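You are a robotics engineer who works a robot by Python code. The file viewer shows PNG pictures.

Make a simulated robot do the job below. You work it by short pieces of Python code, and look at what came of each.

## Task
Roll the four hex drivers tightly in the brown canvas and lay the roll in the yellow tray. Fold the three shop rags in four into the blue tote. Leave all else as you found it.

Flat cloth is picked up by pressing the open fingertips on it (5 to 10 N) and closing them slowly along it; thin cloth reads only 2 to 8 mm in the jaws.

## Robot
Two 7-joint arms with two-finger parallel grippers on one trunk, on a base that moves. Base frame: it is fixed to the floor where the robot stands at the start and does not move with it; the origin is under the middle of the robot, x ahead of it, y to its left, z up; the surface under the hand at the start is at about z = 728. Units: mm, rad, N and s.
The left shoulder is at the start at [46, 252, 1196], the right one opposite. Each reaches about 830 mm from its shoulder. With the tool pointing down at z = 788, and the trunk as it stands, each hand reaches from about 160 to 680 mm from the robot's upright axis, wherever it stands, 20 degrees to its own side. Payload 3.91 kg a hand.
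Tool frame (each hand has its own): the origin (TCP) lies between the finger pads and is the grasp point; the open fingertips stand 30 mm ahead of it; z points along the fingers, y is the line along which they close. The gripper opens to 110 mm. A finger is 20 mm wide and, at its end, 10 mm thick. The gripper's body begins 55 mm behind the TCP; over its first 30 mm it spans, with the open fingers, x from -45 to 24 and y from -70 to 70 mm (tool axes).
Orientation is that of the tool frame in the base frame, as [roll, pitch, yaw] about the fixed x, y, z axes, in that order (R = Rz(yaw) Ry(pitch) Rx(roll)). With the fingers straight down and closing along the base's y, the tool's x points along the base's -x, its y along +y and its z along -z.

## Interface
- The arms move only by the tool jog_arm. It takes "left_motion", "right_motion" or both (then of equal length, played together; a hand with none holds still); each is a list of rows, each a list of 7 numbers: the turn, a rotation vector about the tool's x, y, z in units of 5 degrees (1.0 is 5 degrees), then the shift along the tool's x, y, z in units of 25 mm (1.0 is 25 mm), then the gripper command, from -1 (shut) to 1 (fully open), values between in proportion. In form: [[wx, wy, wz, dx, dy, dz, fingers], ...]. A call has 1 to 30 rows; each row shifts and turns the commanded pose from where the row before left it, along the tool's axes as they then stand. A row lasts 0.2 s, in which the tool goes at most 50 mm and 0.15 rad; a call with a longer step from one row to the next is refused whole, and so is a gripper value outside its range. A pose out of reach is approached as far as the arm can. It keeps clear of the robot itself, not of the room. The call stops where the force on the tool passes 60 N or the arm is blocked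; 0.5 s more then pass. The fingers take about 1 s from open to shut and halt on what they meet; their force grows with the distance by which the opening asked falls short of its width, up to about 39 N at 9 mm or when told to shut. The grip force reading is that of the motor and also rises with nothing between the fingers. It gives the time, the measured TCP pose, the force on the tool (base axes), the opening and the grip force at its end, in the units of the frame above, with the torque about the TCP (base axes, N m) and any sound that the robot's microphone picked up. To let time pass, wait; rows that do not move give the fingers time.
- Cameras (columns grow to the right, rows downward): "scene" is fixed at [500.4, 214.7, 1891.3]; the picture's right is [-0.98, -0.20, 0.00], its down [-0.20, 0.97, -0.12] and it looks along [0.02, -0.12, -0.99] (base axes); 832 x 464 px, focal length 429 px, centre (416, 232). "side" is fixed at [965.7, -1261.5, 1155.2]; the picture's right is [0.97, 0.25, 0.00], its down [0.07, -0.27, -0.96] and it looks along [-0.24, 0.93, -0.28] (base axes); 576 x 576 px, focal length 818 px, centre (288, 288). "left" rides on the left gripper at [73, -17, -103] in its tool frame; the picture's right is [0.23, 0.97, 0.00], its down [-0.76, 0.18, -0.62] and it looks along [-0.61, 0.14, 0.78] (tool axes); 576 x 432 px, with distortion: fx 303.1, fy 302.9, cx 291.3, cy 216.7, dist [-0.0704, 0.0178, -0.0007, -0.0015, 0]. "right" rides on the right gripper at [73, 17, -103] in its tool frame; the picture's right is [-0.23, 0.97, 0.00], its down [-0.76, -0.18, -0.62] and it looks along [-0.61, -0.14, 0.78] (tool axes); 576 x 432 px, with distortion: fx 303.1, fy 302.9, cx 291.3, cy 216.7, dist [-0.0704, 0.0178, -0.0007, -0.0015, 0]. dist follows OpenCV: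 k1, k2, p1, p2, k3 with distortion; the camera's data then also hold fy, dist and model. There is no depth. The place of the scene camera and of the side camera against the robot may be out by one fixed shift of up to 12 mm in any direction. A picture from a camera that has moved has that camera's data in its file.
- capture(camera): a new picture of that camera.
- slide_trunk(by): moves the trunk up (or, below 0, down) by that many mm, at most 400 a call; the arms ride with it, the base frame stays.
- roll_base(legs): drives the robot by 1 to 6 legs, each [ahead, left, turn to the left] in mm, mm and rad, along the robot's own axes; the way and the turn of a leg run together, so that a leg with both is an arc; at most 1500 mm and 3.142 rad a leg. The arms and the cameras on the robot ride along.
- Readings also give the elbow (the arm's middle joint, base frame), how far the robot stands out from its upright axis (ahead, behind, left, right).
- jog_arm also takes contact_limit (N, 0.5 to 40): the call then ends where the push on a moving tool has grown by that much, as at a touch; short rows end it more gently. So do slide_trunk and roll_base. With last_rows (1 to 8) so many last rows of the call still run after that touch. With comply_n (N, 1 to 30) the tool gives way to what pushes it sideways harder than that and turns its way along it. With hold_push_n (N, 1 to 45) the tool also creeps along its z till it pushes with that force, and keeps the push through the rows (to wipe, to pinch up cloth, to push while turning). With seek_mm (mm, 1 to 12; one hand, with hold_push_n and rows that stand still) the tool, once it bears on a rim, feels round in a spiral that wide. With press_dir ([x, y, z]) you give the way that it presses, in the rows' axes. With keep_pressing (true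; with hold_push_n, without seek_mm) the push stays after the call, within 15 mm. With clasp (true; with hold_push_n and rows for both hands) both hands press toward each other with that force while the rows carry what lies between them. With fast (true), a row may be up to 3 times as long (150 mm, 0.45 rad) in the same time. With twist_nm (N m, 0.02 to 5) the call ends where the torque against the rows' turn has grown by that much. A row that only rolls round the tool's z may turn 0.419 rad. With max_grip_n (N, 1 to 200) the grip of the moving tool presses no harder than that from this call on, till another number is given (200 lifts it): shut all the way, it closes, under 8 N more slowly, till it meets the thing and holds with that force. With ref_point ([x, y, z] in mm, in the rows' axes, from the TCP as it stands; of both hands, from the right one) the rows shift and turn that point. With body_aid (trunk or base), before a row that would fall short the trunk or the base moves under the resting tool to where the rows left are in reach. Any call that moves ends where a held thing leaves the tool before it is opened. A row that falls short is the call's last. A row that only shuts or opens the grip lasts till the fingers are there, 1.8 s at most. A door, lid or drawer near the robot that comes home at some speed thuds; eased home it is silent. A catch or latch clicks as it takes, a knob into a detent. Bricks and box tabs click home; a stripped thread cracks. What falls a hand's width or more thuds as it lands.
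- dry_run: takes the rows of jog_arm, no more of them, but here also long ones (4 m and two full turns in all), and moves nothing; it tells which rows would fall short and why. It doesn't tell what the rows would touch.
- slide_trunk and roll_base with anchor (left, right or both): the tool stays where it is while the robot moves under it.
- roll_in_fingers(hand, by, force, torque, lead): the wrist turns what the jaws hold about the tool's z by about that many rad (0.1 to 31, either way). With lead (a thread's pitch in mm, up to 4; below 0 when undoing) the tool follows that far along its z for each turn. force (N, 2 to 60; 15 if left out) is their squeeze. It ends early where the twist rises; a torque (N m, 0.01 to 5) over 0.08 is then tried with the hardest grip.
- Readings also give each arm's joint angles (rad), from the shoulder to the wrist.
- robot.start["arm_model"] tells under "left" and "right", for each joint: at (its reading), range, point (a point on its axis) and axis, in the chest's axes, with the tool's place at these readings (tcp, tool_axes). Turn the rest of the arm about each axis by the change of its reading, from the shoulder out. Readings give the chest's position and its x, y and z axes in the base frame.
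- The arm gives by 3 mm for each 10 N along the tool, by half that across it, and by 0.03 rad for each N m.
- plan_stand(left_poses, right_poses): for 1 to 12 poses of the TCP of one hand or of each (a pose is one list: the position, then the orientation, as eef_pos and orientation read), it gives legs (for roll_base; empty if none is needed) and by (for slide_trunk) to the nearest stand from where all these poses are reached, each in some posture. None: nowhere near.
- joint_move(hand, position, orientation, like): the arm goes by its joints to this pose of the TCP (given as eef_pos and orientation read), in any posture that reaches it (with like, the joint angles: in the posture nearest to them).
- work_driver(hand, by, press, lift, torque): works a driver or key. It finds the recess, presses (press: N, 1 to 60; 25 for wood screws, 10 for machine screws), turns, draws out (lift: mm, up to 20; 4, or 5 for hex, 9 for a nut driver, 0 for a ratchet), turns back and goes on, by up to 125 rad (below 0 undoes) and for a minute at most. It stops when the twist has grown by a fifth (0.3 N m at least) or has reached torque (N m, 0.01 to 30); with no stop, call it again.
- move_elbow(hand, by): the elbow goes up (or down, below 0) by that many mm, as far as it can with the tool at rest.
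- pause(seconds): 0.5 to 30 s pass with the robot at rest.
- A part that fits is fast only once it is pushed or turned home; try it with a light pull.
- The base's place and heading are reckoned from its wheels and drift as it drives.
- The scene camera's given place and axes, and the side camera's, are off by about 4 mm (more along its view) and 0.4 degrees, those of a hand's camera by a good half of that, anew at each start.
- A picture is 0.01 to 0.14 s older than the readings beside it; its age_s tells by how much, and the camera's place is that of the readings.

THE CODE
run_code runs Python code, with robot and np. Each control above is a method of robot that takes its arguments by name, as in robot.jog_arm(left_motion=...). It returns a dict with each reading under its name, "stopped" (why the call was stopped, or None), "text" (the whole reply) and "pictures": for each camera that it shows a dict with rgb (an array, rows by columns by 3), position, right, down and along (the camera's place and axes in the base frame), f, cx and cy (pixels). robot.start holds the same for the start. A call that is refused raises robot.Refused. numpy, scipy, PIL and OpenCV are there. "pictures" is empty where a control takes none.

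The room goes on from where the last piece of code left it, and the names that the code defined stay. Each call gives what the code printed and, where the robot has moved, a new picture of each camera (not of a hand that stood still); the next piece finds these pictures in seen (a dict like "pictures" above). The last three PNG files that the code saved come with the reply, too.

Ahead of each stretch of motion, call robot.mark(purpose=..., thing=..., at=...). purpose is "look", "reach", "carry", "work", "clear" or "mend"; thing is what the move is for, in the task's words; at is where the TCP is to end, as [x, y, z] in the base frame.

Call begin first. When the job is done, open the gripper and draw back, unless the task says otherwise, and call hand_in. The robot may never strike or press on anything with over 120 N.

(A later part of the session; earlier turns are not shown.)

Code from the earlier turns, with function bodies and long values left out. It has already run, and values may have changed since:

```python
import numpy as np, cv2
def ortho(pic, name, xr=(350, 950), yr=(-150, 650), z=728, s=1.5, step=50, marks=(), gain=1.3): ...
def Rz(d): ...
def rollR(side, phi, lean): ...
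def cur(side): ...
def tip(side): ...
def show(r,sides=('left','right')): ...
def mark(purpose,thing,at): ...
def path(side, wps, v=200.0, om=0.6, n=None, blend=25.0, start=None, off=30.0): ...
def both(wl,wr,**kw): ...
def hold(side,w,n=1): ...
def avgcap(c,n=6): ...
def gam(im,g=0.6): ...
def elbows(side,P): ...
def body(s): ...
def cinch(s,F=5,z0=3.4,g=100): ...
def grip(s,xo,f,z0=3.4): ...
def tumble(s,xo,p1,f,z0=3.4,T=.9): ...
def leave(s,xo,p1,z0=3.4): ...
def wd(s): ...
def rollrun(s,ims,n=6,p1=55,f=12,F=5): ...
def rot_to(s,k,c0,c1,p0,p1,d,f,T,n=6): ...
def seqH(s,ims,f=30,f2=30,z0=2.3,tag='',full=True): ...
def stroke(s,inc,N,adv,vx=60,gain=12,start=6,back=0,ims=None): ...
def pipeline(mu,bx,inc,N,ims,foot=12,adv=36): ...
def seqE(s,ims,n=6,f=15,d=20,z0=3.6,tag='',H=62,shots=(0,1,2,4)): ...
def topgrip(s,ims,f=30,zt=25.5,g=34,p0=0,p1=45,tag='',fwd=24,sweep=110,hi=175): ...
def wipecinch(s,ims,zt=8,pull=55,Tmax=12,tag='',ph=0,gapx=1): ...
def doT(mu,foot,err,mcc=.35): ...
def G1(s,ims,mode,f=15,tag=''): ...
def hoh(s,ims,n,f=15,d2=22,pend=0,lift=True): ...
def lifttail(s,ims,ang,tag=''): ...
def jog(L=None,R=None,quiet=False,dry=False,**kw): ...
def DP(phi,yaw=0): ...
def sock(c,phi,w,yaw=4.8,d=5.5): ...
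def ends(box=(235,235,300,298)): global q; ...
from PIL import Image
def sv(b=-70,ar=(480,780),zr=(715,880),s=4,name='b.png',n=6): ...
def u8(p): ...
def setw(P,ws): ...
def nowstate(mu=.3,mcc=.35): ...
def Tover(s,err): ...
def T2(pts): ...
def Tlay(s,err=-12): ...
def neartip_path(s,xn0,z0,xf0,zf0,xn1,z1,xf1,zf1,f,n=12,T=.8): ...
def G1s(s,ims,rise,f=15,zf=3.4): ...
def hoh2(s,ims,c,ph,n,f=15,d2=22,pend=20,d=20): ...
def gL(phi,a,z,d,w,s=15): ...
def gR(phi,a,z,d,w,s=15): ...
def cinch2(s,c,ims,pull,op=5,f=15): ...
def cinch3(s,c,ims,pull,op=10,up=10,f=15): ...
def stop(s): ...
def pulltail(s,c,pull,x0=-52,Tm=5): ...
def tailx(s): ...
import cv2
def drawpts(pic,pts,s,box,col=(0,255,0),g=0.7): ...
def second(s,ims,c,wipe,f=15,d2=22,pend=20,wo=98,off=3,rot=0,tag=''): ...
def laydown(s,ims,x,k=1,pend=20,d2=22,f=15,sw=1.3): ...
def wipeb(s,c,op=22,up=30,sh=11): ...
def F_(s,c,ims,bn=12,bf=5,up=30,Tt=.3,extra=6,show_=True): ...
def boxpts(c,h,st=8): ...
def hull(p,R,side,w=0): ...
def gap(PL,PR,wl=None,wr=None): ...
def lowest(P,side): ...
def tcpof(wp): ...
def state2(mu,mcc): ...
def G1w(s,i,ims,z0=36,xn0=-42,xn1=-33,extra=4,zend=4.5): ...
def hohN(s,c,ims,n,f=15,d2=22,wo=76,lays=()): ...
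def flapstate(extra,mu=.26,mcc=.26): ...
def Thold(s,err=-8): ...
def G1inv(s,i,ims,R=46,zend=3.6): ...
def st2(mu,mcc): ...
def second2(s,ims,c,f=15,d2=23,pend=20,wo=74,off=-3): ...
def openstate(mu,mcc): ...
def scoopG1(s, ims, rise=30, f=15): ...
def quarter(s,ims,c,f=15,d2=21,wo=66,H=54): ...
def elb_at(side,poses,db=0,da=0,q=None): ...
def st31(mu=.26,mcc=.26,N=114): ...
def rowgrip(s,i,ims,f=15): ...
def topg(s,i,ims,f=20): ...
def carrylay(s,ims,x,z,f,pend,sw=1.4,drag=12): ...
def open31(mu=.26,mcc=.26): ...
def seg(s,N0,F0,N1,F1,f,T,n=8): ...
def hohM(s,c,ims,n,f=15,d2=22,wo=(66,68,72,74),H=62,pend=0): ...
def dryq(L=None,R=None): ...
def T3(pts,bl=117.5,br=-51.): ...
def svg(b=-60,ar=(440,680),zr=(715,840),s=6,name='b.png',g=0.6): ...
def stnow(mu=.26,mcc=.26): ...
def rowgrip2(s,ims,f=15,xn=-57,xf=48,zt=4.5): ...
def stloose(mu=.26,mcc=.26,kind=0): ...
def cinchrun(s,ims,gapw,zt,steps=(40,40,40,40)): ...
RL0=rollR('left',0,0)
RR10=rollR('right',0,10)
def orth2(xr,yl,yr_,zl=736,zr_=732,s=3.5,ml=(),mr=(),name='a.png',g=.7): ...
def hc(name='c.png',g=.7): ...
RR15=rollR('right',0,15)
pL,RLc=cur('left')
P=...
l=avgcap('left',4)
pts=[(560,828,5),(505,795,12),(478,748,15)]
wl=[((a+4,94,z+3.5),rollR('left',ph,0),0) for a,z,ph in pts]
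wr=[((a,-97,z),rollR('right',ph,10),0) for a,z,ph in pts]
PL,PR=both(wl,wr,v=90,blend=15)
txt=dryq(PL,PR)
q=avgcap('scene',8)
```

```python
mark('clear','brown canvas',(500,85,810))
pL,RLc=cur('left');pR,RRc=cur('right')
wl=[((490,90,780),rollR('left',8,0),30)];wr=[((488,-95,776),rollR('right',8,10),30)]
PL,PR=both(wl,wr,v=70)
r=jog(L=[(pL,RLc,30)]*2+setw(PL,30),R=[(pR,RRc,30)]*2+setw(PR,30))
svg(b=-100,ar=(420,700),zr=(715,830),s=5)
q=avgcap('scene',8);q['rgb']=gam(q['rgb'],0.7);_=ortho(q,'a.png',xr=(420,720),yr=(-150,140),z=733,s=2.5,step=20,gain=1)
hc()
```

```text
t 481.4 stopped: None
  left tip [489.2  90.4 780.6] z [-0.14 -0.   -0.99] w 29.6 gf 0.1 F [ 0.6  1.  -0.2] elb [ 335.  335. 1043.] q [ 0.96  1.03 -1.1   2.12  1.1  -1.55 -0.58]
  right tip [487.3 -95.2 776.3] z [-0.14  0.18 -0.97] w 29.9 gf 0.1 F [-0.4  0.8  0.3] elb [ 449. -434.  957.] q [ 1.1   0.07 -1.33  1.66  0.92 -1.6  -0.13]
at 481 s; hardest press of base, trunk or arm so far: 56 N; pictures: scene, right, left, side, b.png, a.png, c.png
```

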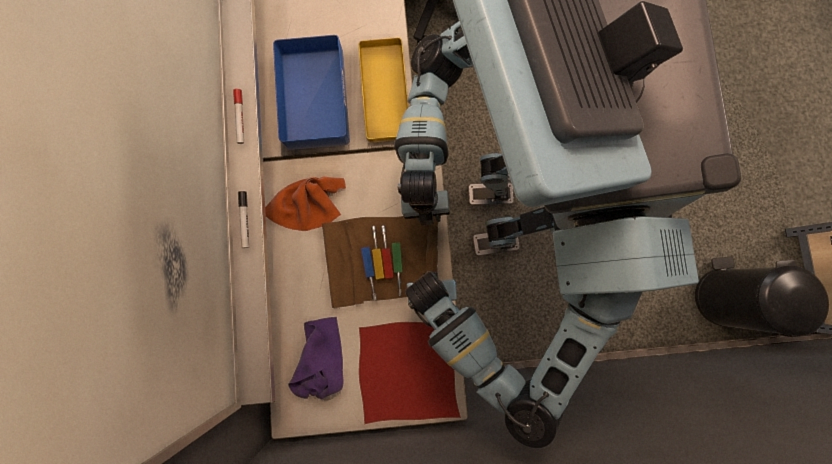

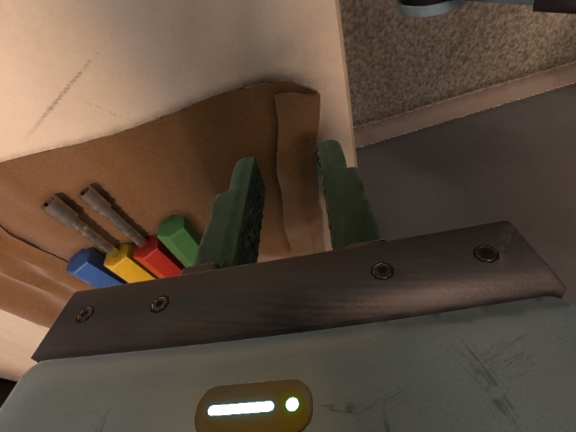

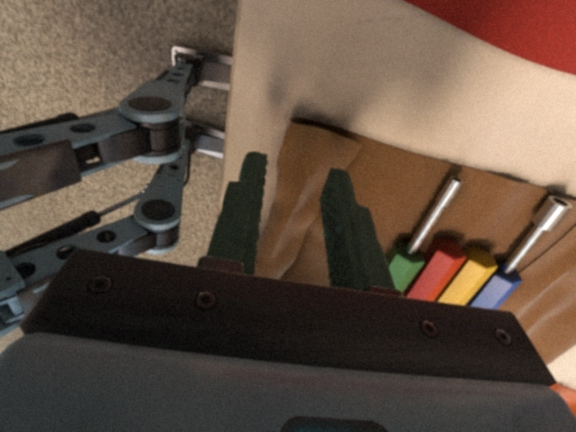

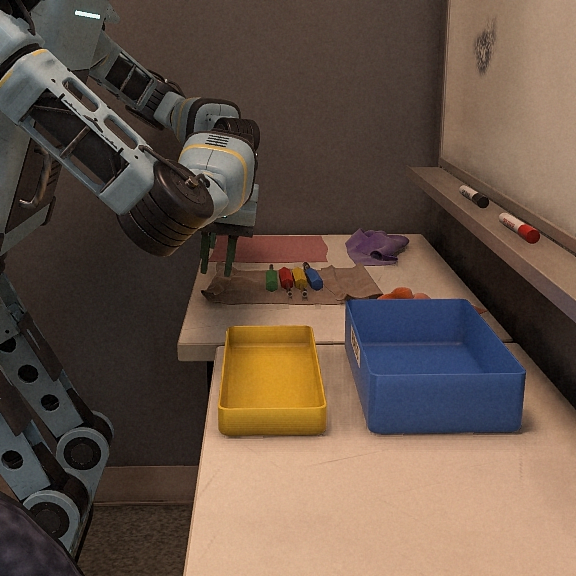

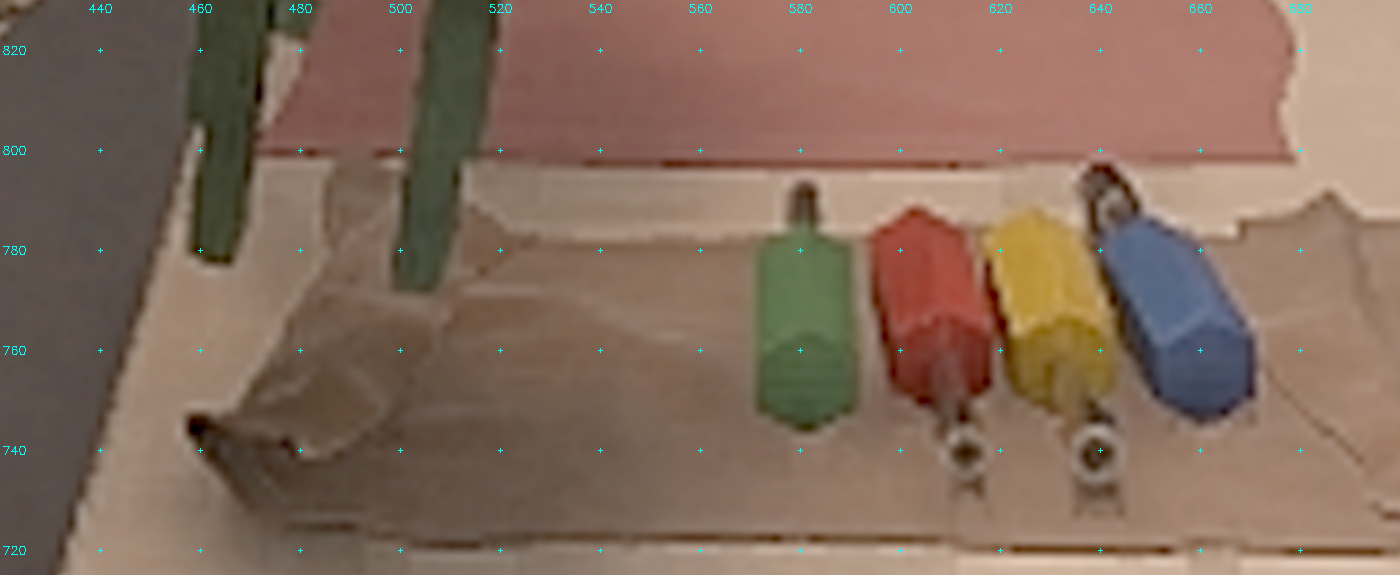

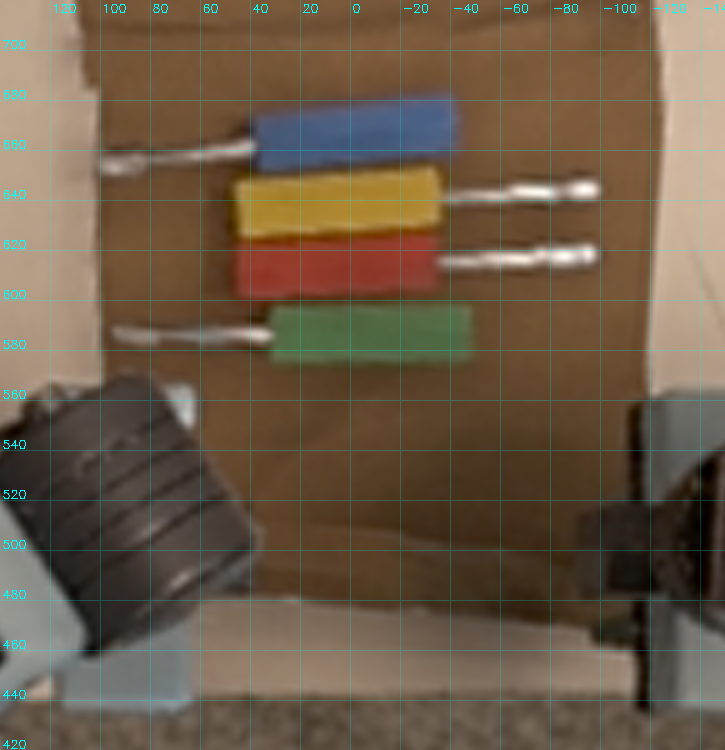

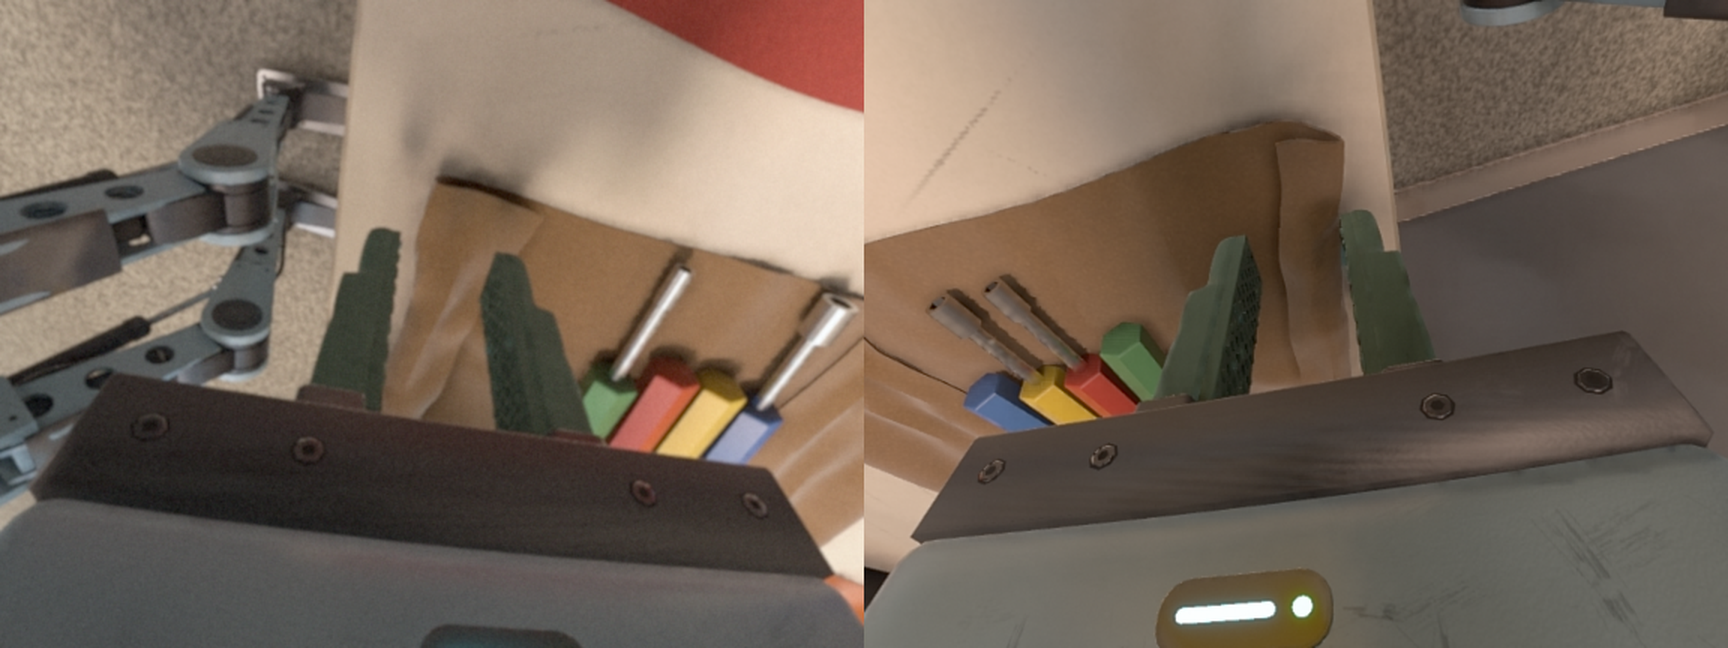

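```python
mark('reach','green hex driver',(585.5,63,768))
wl=[((540,78,785),RL0,22),((585.5,63,765),RL0,20)]
wr=[((485,-160,785),RR10,30)]
PL,PR=both(wl,wr,v=130,blend=15)
txt=dryq(PL,PR);print(txt,gap(PL,PR));assert txt.startswith('every')
r=jog(L=PL,R=PR)
l=avgcap('left',6);l['rgb']=gam(l['rgb'],.7)
_=ortho(l,'a.png',xr=(520,700),yr=(-60,130),z=743,s=5,step=10,gain=1,marks=[(575.5,63),(595.5,63)])
```

```text
every row is in reach [115. 123. 131. 138. 145. 149.]
t 483.1 stopped: None
  left tip [585.6  63.4 764.6] z [-0.  0. -1.] w 21.8 gf 0.0 F [ 0.6  0.8 -0.4] elb [ 382.  291. 1020.] q [ 1.06  0.83 -1.12  1.87  0.98 -1.52 -0.65]
  right tip [ 485.2 -159.8  784.8] z [-0.    0.17 -0.98] w 29.9 gf 0.0 F [-0.2  0.8  0.7] elb [ 441. -500.  957.] q [ 1.09  0.27 -1.36  1.94  0.81 -1.61 -0.08]
at 483 s; hardest press of base, trunk or arm so far: 56 N; pictures: scene, right, left, side, a.png
```

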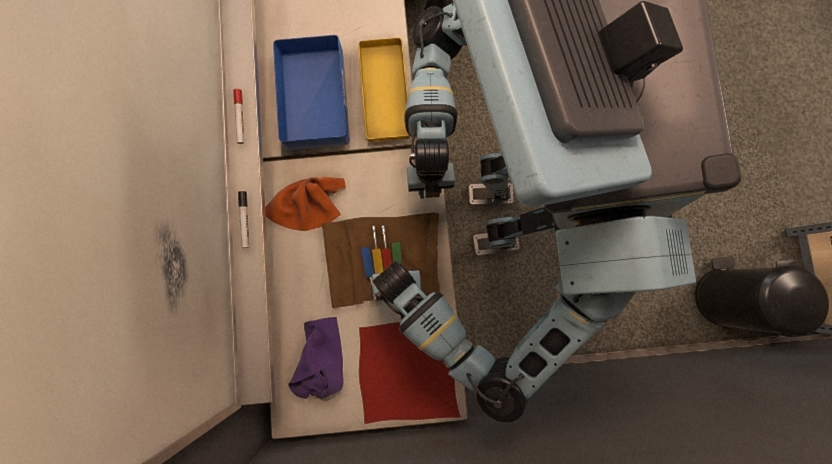

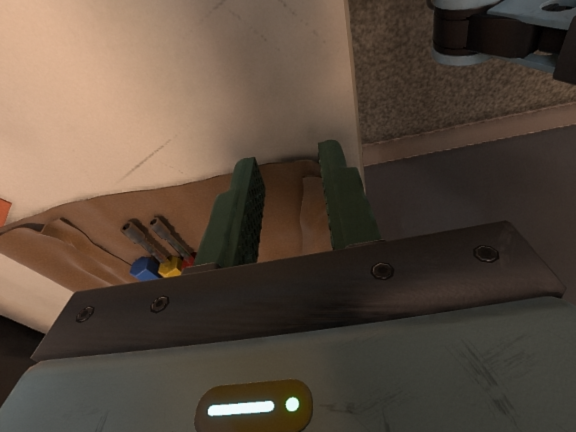

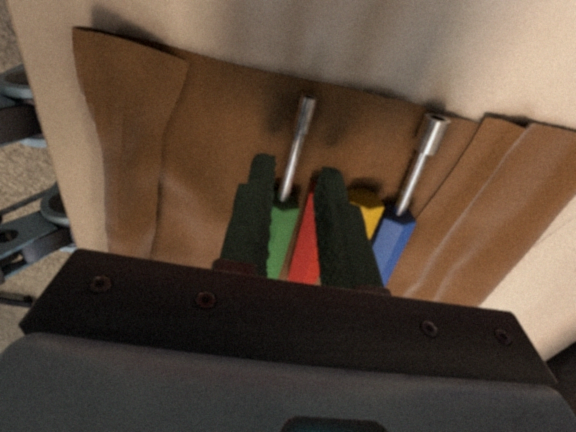

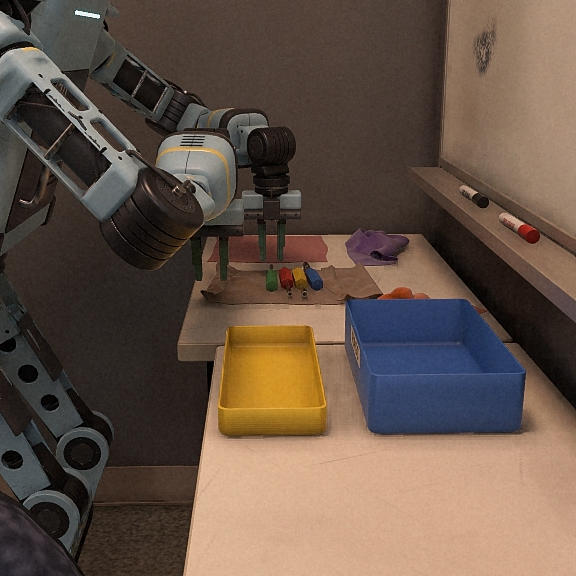

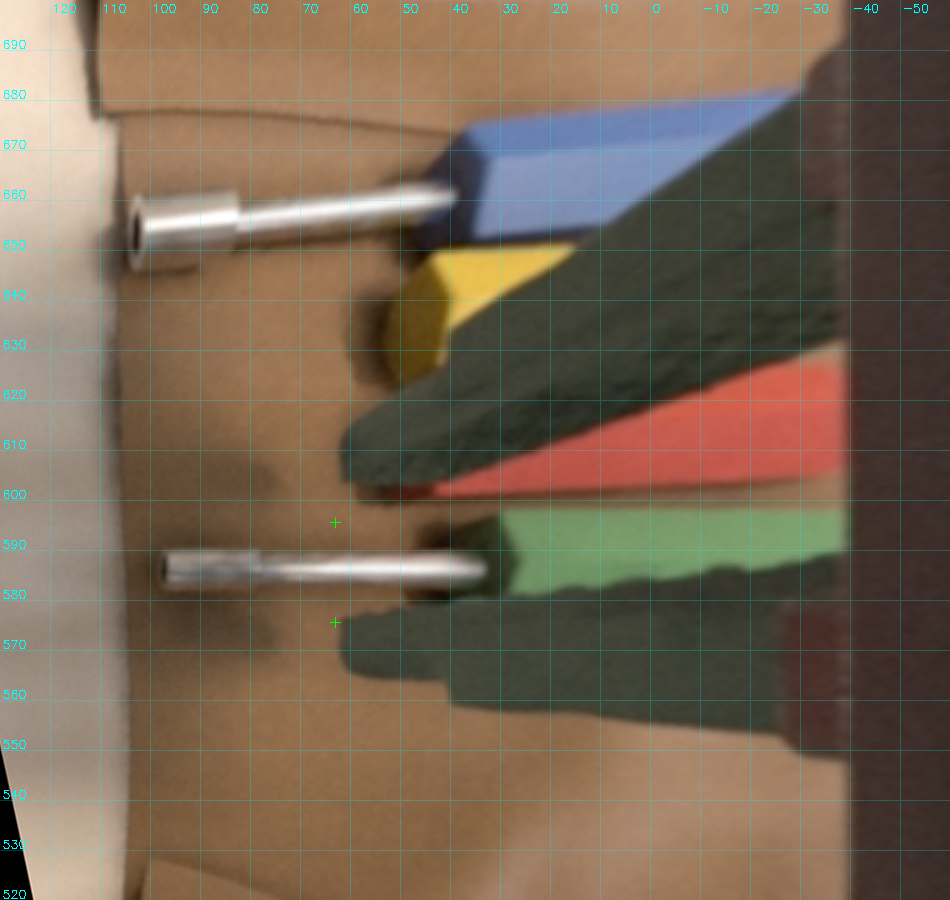

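```python
r=jog(L=setw(path('left',[((586.3,63,736.5),RL0,20)],v=70),20),quiet=True)
mark('carry','green hex driver',(559,-11,767))
r=jog(L=hold('left',0,1),max_grip_n=200)
if 3<r['left_gripper_width']<9:
    t=tip('left')
    P=path('left',[(t+[-2,0,9],RL0,0),((562,40,748),RL0,0),((559,-11,747),RL0,0),((559,-11,737.3),RL0,0)],v=90,blend=6)
    r=jog(L=P)
q=avgcap('scene',8);q['rgb']=gam(q['rgb'],0.7);_=ortho(q,'a.png',xr=(440,720),yr=(-150,140),z=738,s=2.5,step=20,gain=1)
svg(b=-120,ar=(440,700),zr=(715,830),s=5)
```

```text
t 484.9 stopped: None
  left tip [586.8  62.9 736.1] z [ 0.  0. -1.] w 5.7 gf 39.4 F [ 0.2  0.9 -0.1] elb [ 379.  285. 1009.] q [ 1.03  0.81 -1.14  1.81  0.94 -1.45 -0.67]
t 486.7 stopped: None
  left tip [558.8 -10.6 738.1] z [-0. -0. -1.] w 5.5 gf 39.1 F [ 0.5  0.6 -0.4] elb [394. 248. 984.] q [ 1.01  0.67 -1.18  1.88  0.86 -1.55 -0.5 ]
at 487 s; hardest press of base, trunk or arm so far: 56 N; pictures: scene, left, side, a.png, b.png
```

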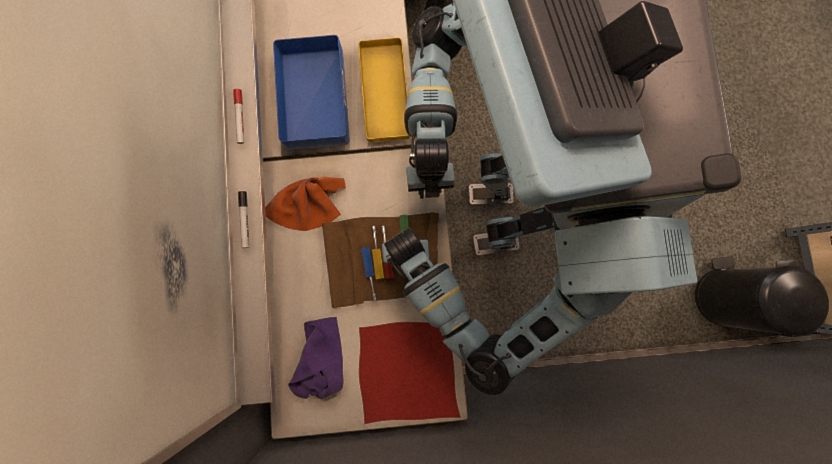

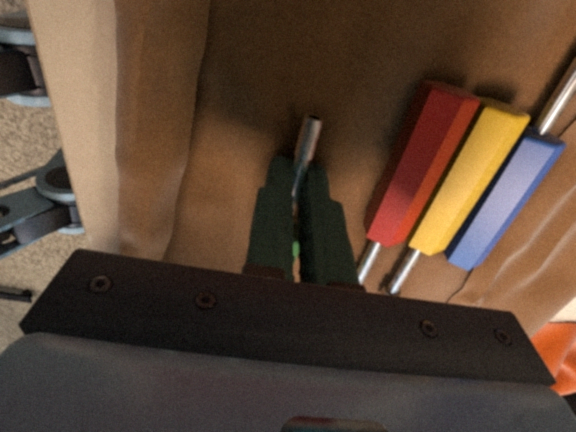

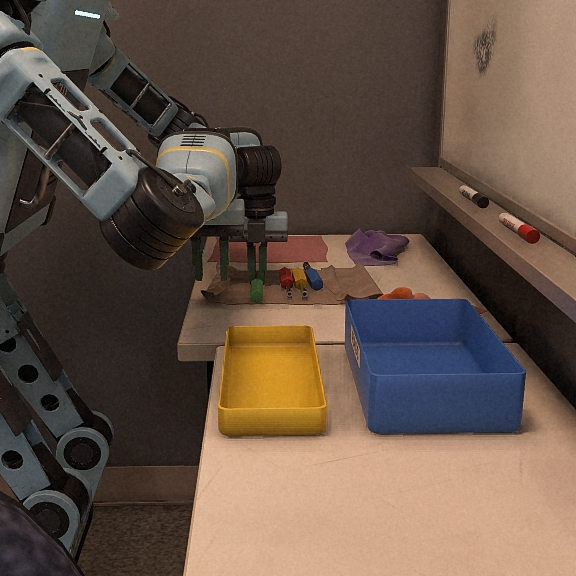

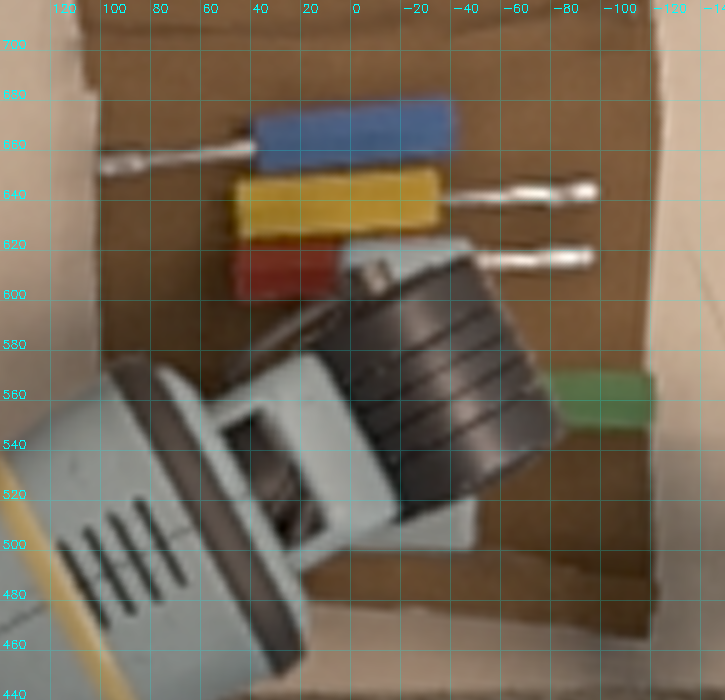

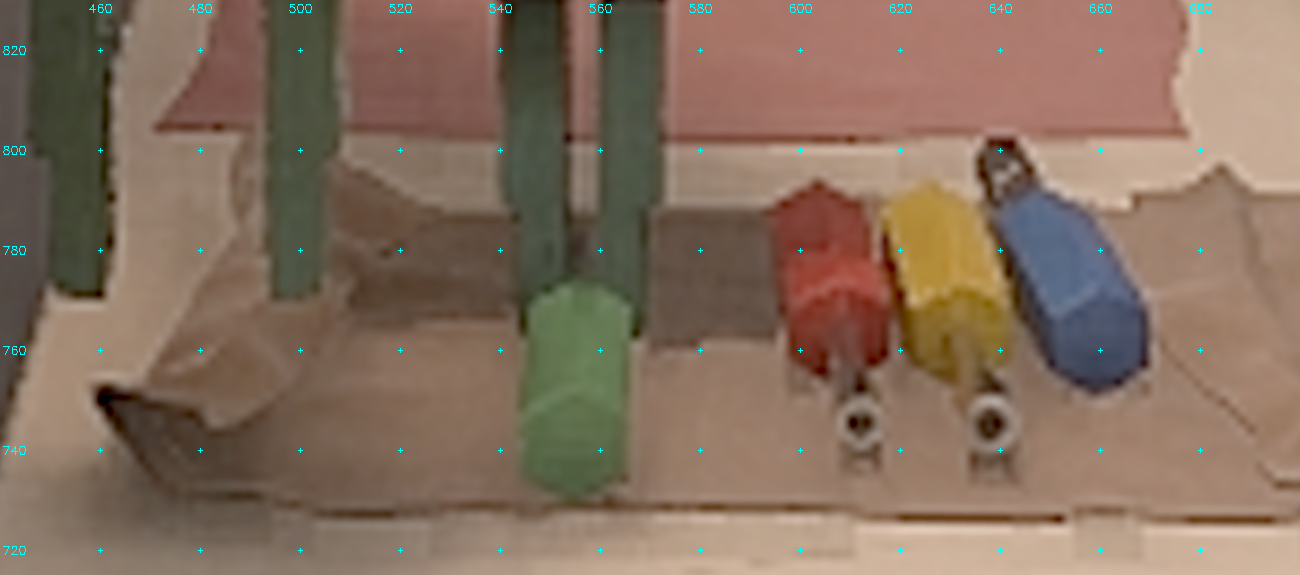

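```python
mark('clear','green hex driver',(559,-11,790))
pL,RLc=cur('left')
RLb6=Rz(6)@RL0
P=[(pL+[0,0,-1.],RLc,18),(pL+[0,0,-1.],RLc,18)]
r=jog(L=P,quiet=True)
mark('reach','blue hex driver',(658,65,767))
P=setw(path('left',[((560,-8,770),RL0,18),((652,60,772),RLb6,18),((658,65,756),RLb6,18)],v=150,blend=12),18)
r=jog(L=P,quiet=True)
l=avgcap('left',6);l['rgb']=gam(l['rgb'],.7)
_=ortho(l,'a.png',xr=(540,700),yr=(-60,130),z=743,s=4,step=10,gain=1,marks=[(649,64),(667,66)]);show(r,['left'])
```

```text
t 488.9 stopped: None
  left tip [657.4  64.7 756.4] z [ 0. -0. -1.] w 17.4 gf 0.0 F [ 1.   0.9 -0.2] elb [ 417.  256. 1015.] q [ 1.14  0.7  -1.09  1.57  1.   -1.49 -0.71]
at 489 s; hardest press of base, trunk or arm so far: 56 N; pictures: scene, left, side, a.png
```

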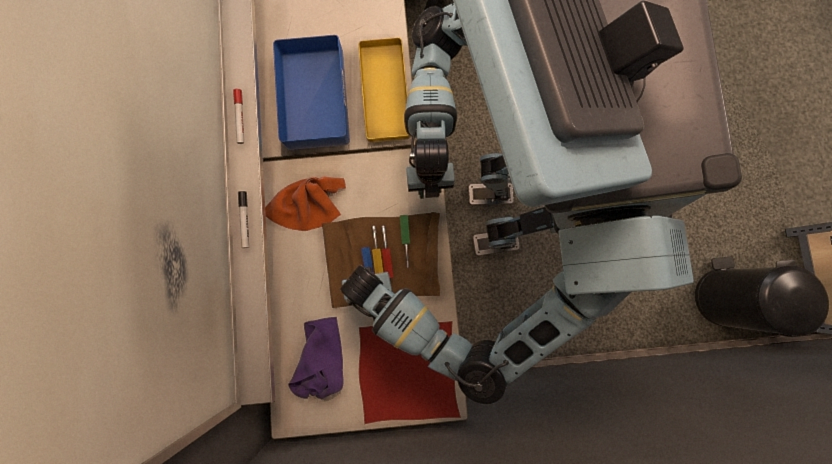

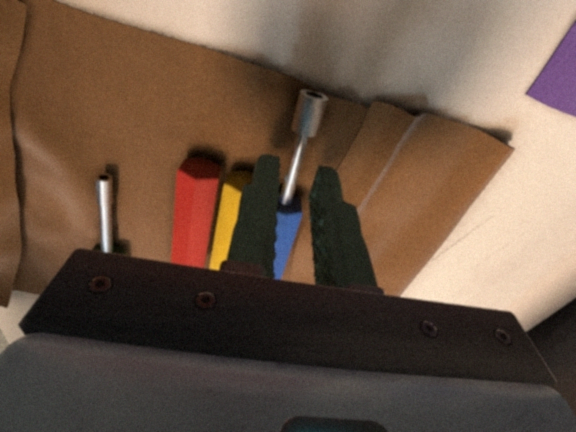

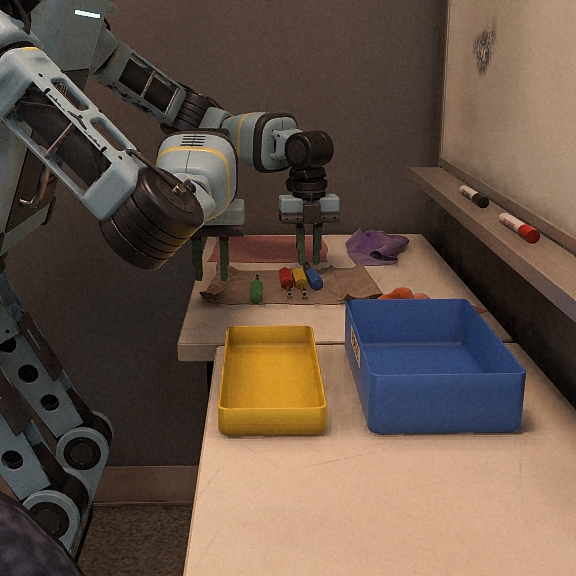

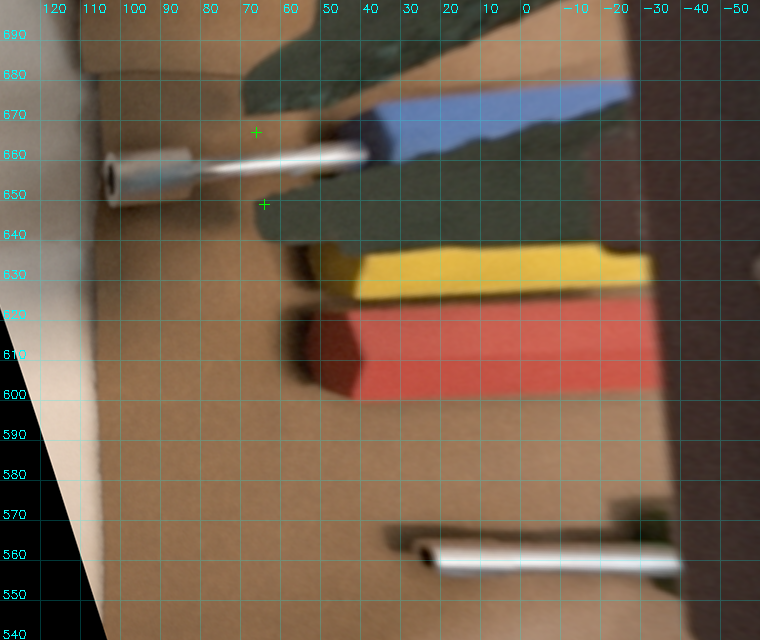

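```python
r=jog(L=setw(path('left',[((659,65,736.5),RLb6,18)],v=70),18),quiet=True)
mark('carry','blue hex driver',(583,-14.5,767))
r=jog(L=hold('left',0,1))
if 3<r['left_gripper_width']<9:
    t=tip('left')
    P=path('left',[(t+[1,0,34],RLb6,0),((590,-10,770),RL0,0),((584,-14.5,756),RL0,0),((583,-14.5,737.5),RL0,0)],v=110,blend=8)
    r=jog(L=P)
q=avgcap('scene',8);q['rgb']=gam(q['rgb'],0.7);_=ortho(q,'a.png',xr=(480,700),yr=(-150,140),z=738,s=2.5,step=20,gain=1)
svg(b=-120,ar=(480,700),zr=(715,800),s=5)
l=avgcap('left',6);l['rgb']=gam(l['rgb'],.7)
_=ortho(l,'c.png',xr=(540,680),yr=(-60,110),z=743,s=4,step=10,gain=1)
```

```text
t 490.3 stopped: None
  left tip [659.2  64.6 735.7] z [ 0.  0. -1.] w 5.7 gf 39.3 F [0.  0.8 0.1] elb [ 417.  249. 1007.] q [ 1.12  0.67 -1.11  1.52  0.97 -1.46 -0.74]
t 492.6 stopped: None
  left tip [583.4 -14.7 738. ] z [-0. -0. -1.] w 5.5 gf 38.9 F [ 0.5  0.6 -0.5] elb [408. 238. 988.] q [ 1.07  0.63 -1.19  1.79  0.89 -1.54 -0.53]
at 493 s; hardest press of base, trunk or arm so far: 56 N; pictures: scene, left, side, a.png, b.png, c.png
```

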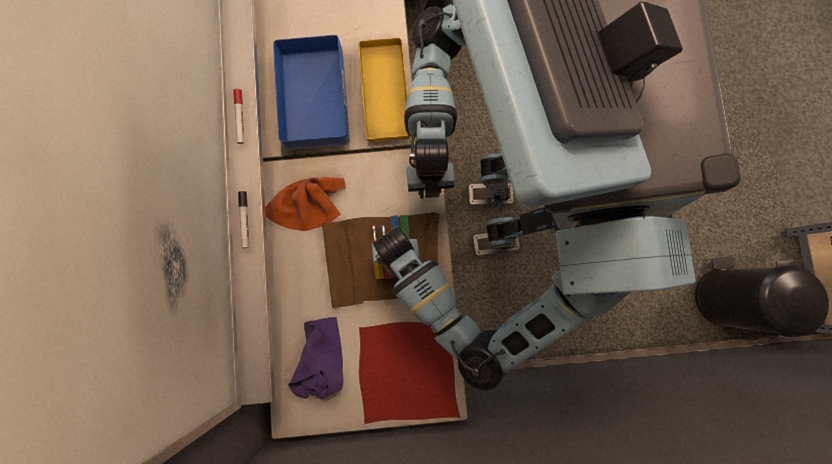

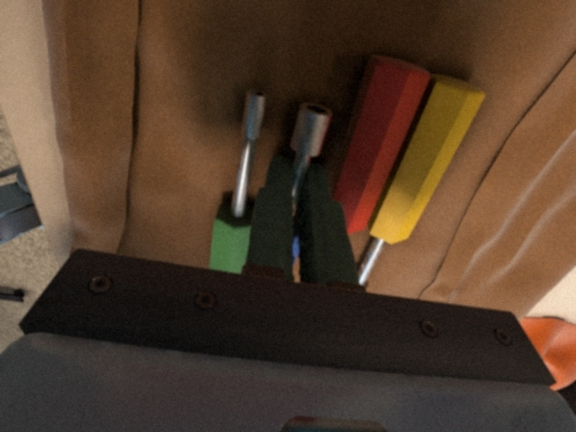

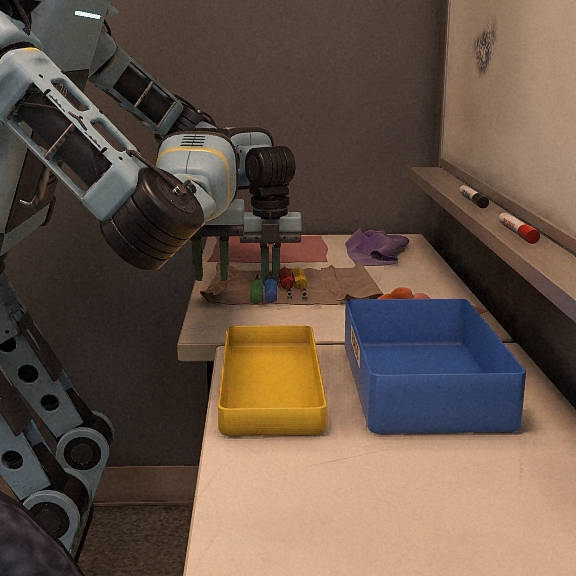

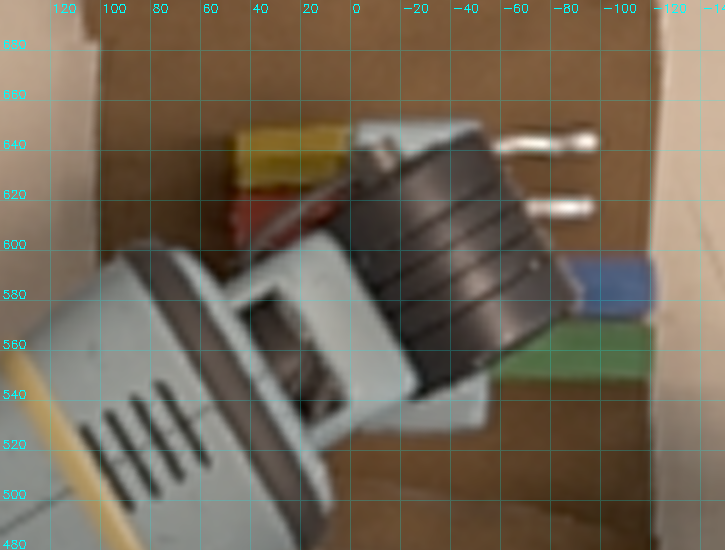

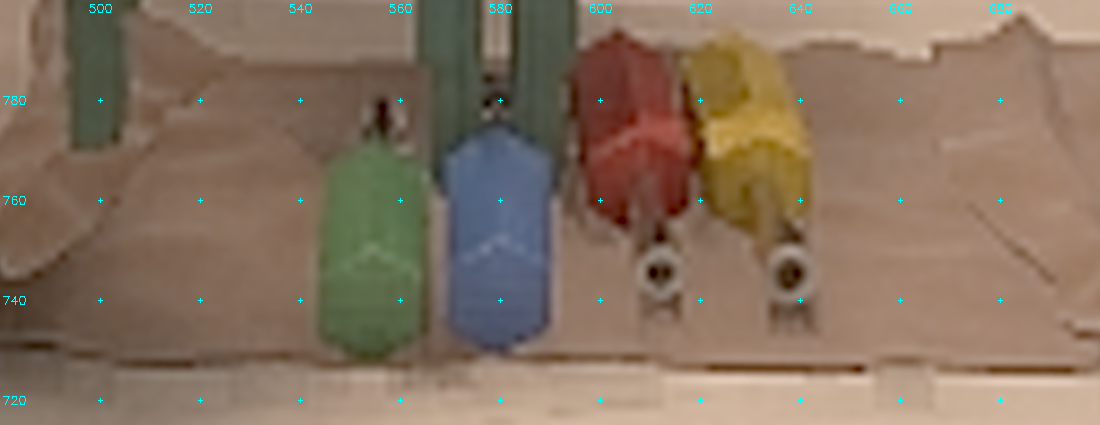

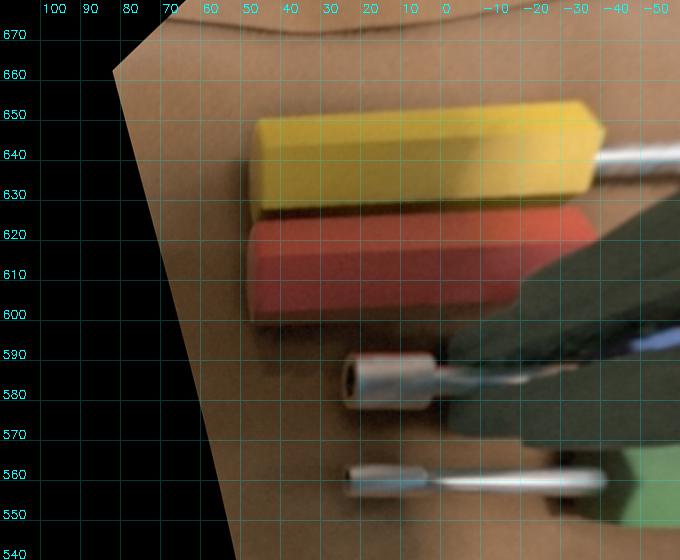

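```python
mark('clear','blue hex driver',(582,-14.5,790))
pL,RLc=cur('left')
r=jog(L=[(pL+[-1.5,0,-1.],RLc,0),(pL+[-1.5,0,-1.],RLc,14),(pL+[-1.5,0,-1.],RLc,14)],quiet=True)
mark('reach','red and yellow hex drivers',(625,37,767))
RL2=Rz(2)@RL0
P=path('left',[((582,-13,766),RL0,14),((620,32,772),RL2,58),((625,37.5,760),RL2,58)],v=110,blend=10)
r=jog(L=P,quiet=True)
l=avgcap('left',6);l['rgb']=gam(l['rgb'],.7)
_=ortho(l,'a.png',xr=(540,680),yr=(-60,110),z=743,s=4,step=10,gain=1,marks=[(596,36.5),(654,38.5)]);show(r,['left'])
```

```text
t 495.1 stopped: None
  left tip [624.8  37.5 759.9] z [-0. -0. -1.] w 57.7 gf 0.0 F [-0.2  1.1  0.2] elb [ 411.  258. 1010.] q [ 1.12  0.7  -1.12  1.71  0.98 -1.53 -0.66]
at 495 s; hardest press of base, trunk or arm so far: 56 N; pictures: scene, left, side, a.png
```

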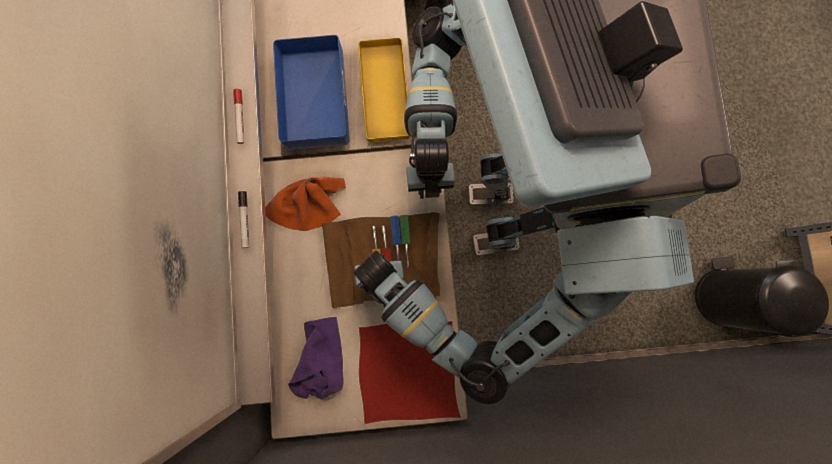

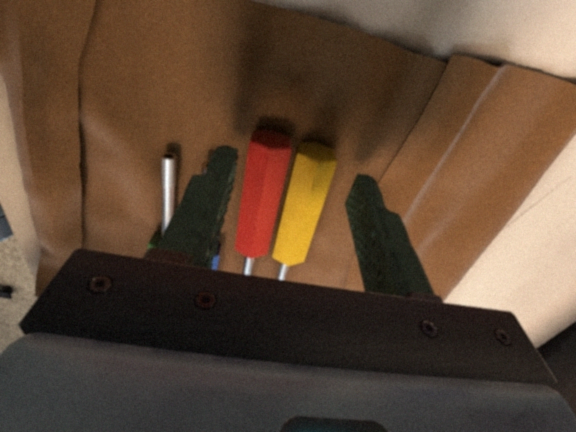

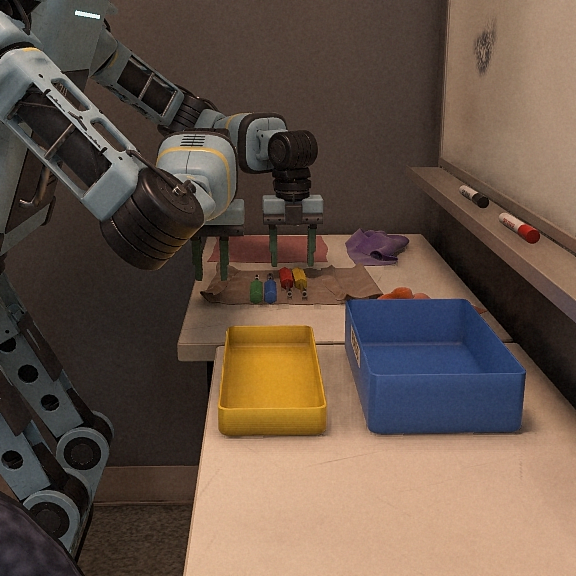

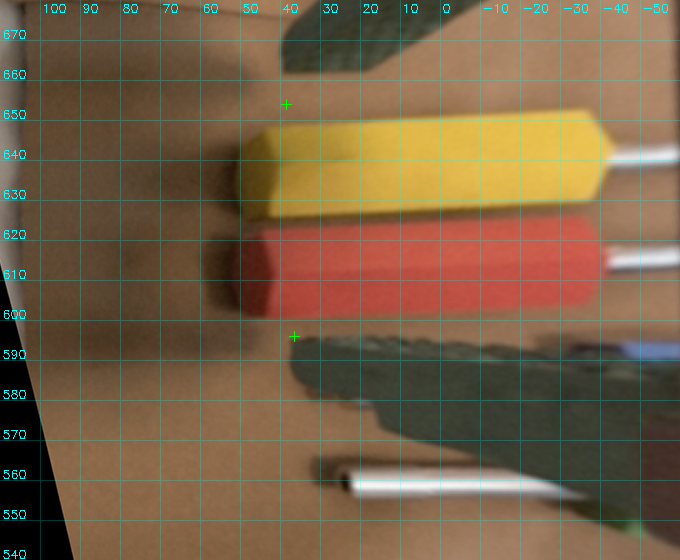

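```python
r=jog(L=setw(path('left',[((625,37.5,736),RL2,58)],v=60),58),quiet=True)
mark('carry','red and yellow hex drivers',(584,95,767))
pL,RLc=cur('left')
r=jog(L=[(pL,RLc,50),(pL,RLc,0)],max_grip_n=200)
if 38<r['left_gripper_width']<52:
    t=tip('left')
    P=path('left',[(t+[0,2,16],RL2,0),((612,85,757),RL0,0),((584.5,100,757),RL0,0)],v=90,blend=6)
    r=jog(L=P)
l=avgcap('left',6);l['rgb']=gam(l['rgb'],.7)
svg(b=-30,ar=(500,660),zr=(715,800),s=7)
q=avgcap('scene',8);q['rgb']=gam(q['rgb'],0.7);_=ortho(q,'a.png',xr=(480,700),yr=(-150,140),z=738,s=2.5,step=20,gain=1)
```

```text
t 501.6 stopped: None
  left tip [625.3  37.3 740.2] z [ 0.01  0.   -1.  ] w 42.1 gf 39.4 F [-0.3  0.6  8.3] elb [ 409.  253. 1002.] q [ 1.09  0.69 -1.14  1.67  0.95 -1.49 -0.67]
t 504.0 stopped: None
  left tip [584.4 100.3 752.9] z [-0. -0. -1.] w 41.9 gf 39.1 F [ 0.5  0.7 -1.2] elb [ 364.  310. 1027.] q [ 1.02  0.91 -1.09  1.85  1.   -1.44 -0.72]
at 520 s; hardest press of base, trunk or arm so far: 56 N; pictures: scene, left, side, b.png, a.png
```

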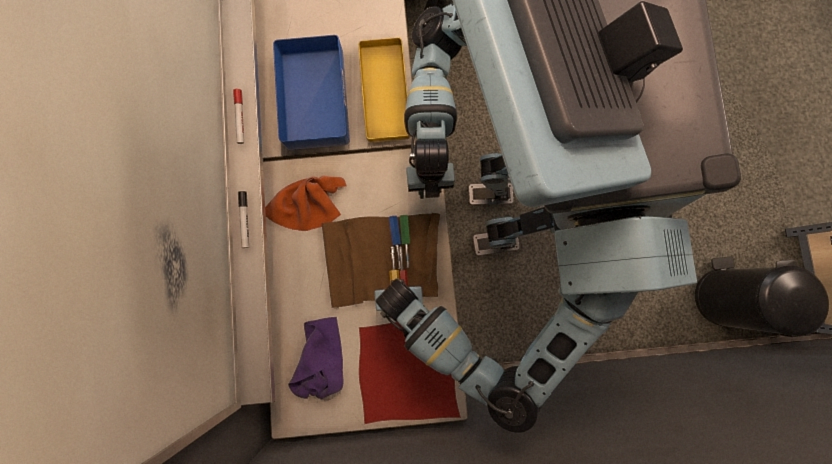

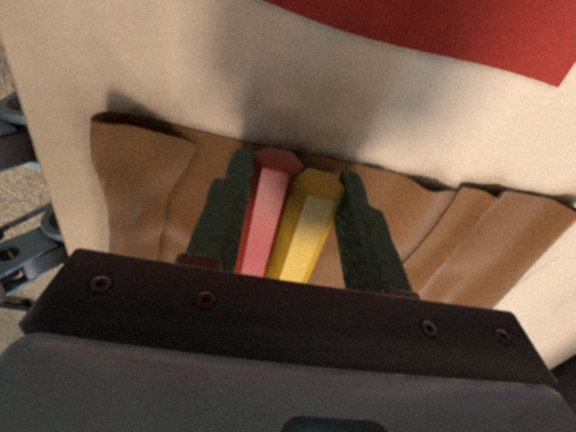

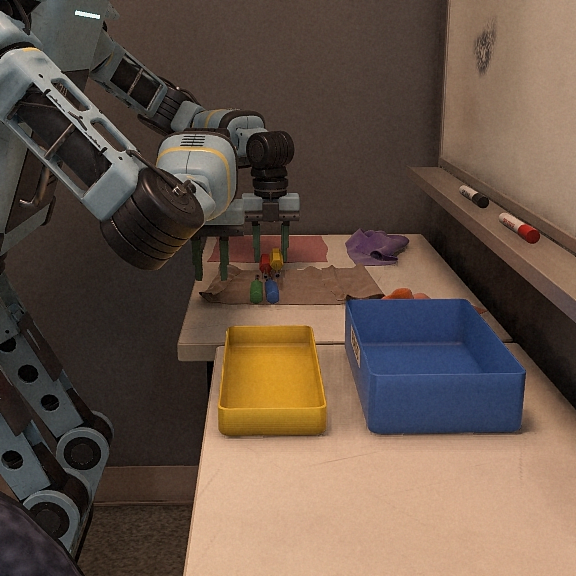

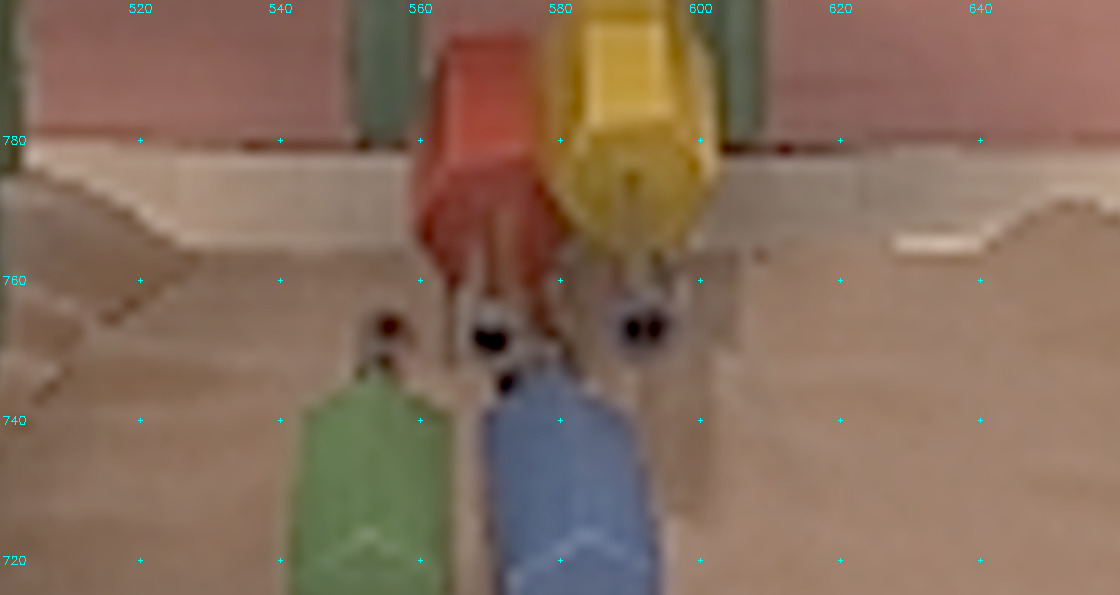

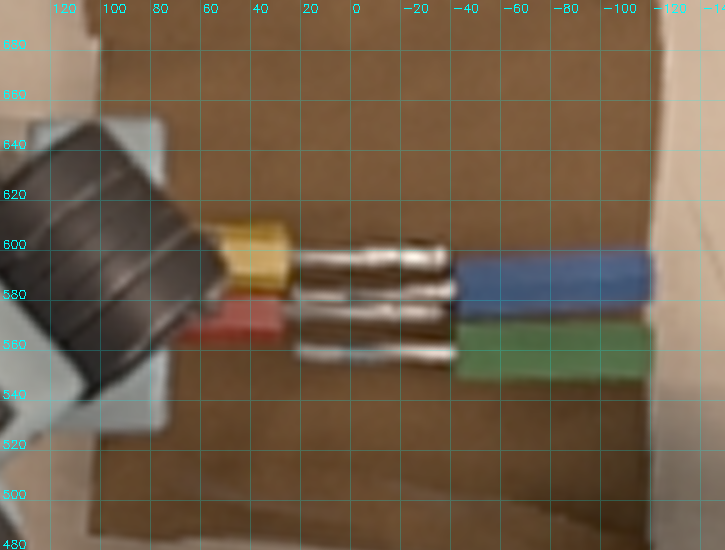

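```python
P=path('left',[((581.5,99,748),RL0,0),((581.5,97,742),RL0,0),((581.5,96,737),RL0,0)],v=25,blend=2)
r=jog(L=P,contact_limit=3)
svg(b=-30,ar=(500,660),zr=(705,790),s=7)
q=avgcap('scene',4);q['rgb']=gam(q['rgb'],0.7);_=ortho(q,'a.png',xr=(500,660),yr=(-150,140),z=738,s=3.5,step=20,gain=1)
```

```text
t 523.1 stopped: stopped in row 5 (left hand): the force on the tool changed by as much as was asked; the commanded pose now lies on the row's line, as far along as the tool got
  left tip [581.3  96.2 742.4] z [-0. -0. -1.] w 41.6 gf 38.8 F [0.2 0.4 1.7] elb [ 363.  306. 1022.] q [ 1.    0.89 -1.1   1.83  0.98 -1.43 -0.72]
at 533 s; hardest press of base, trunk or arm so far: 56 N; pictures: scene, left, side, b.png, a.png
```

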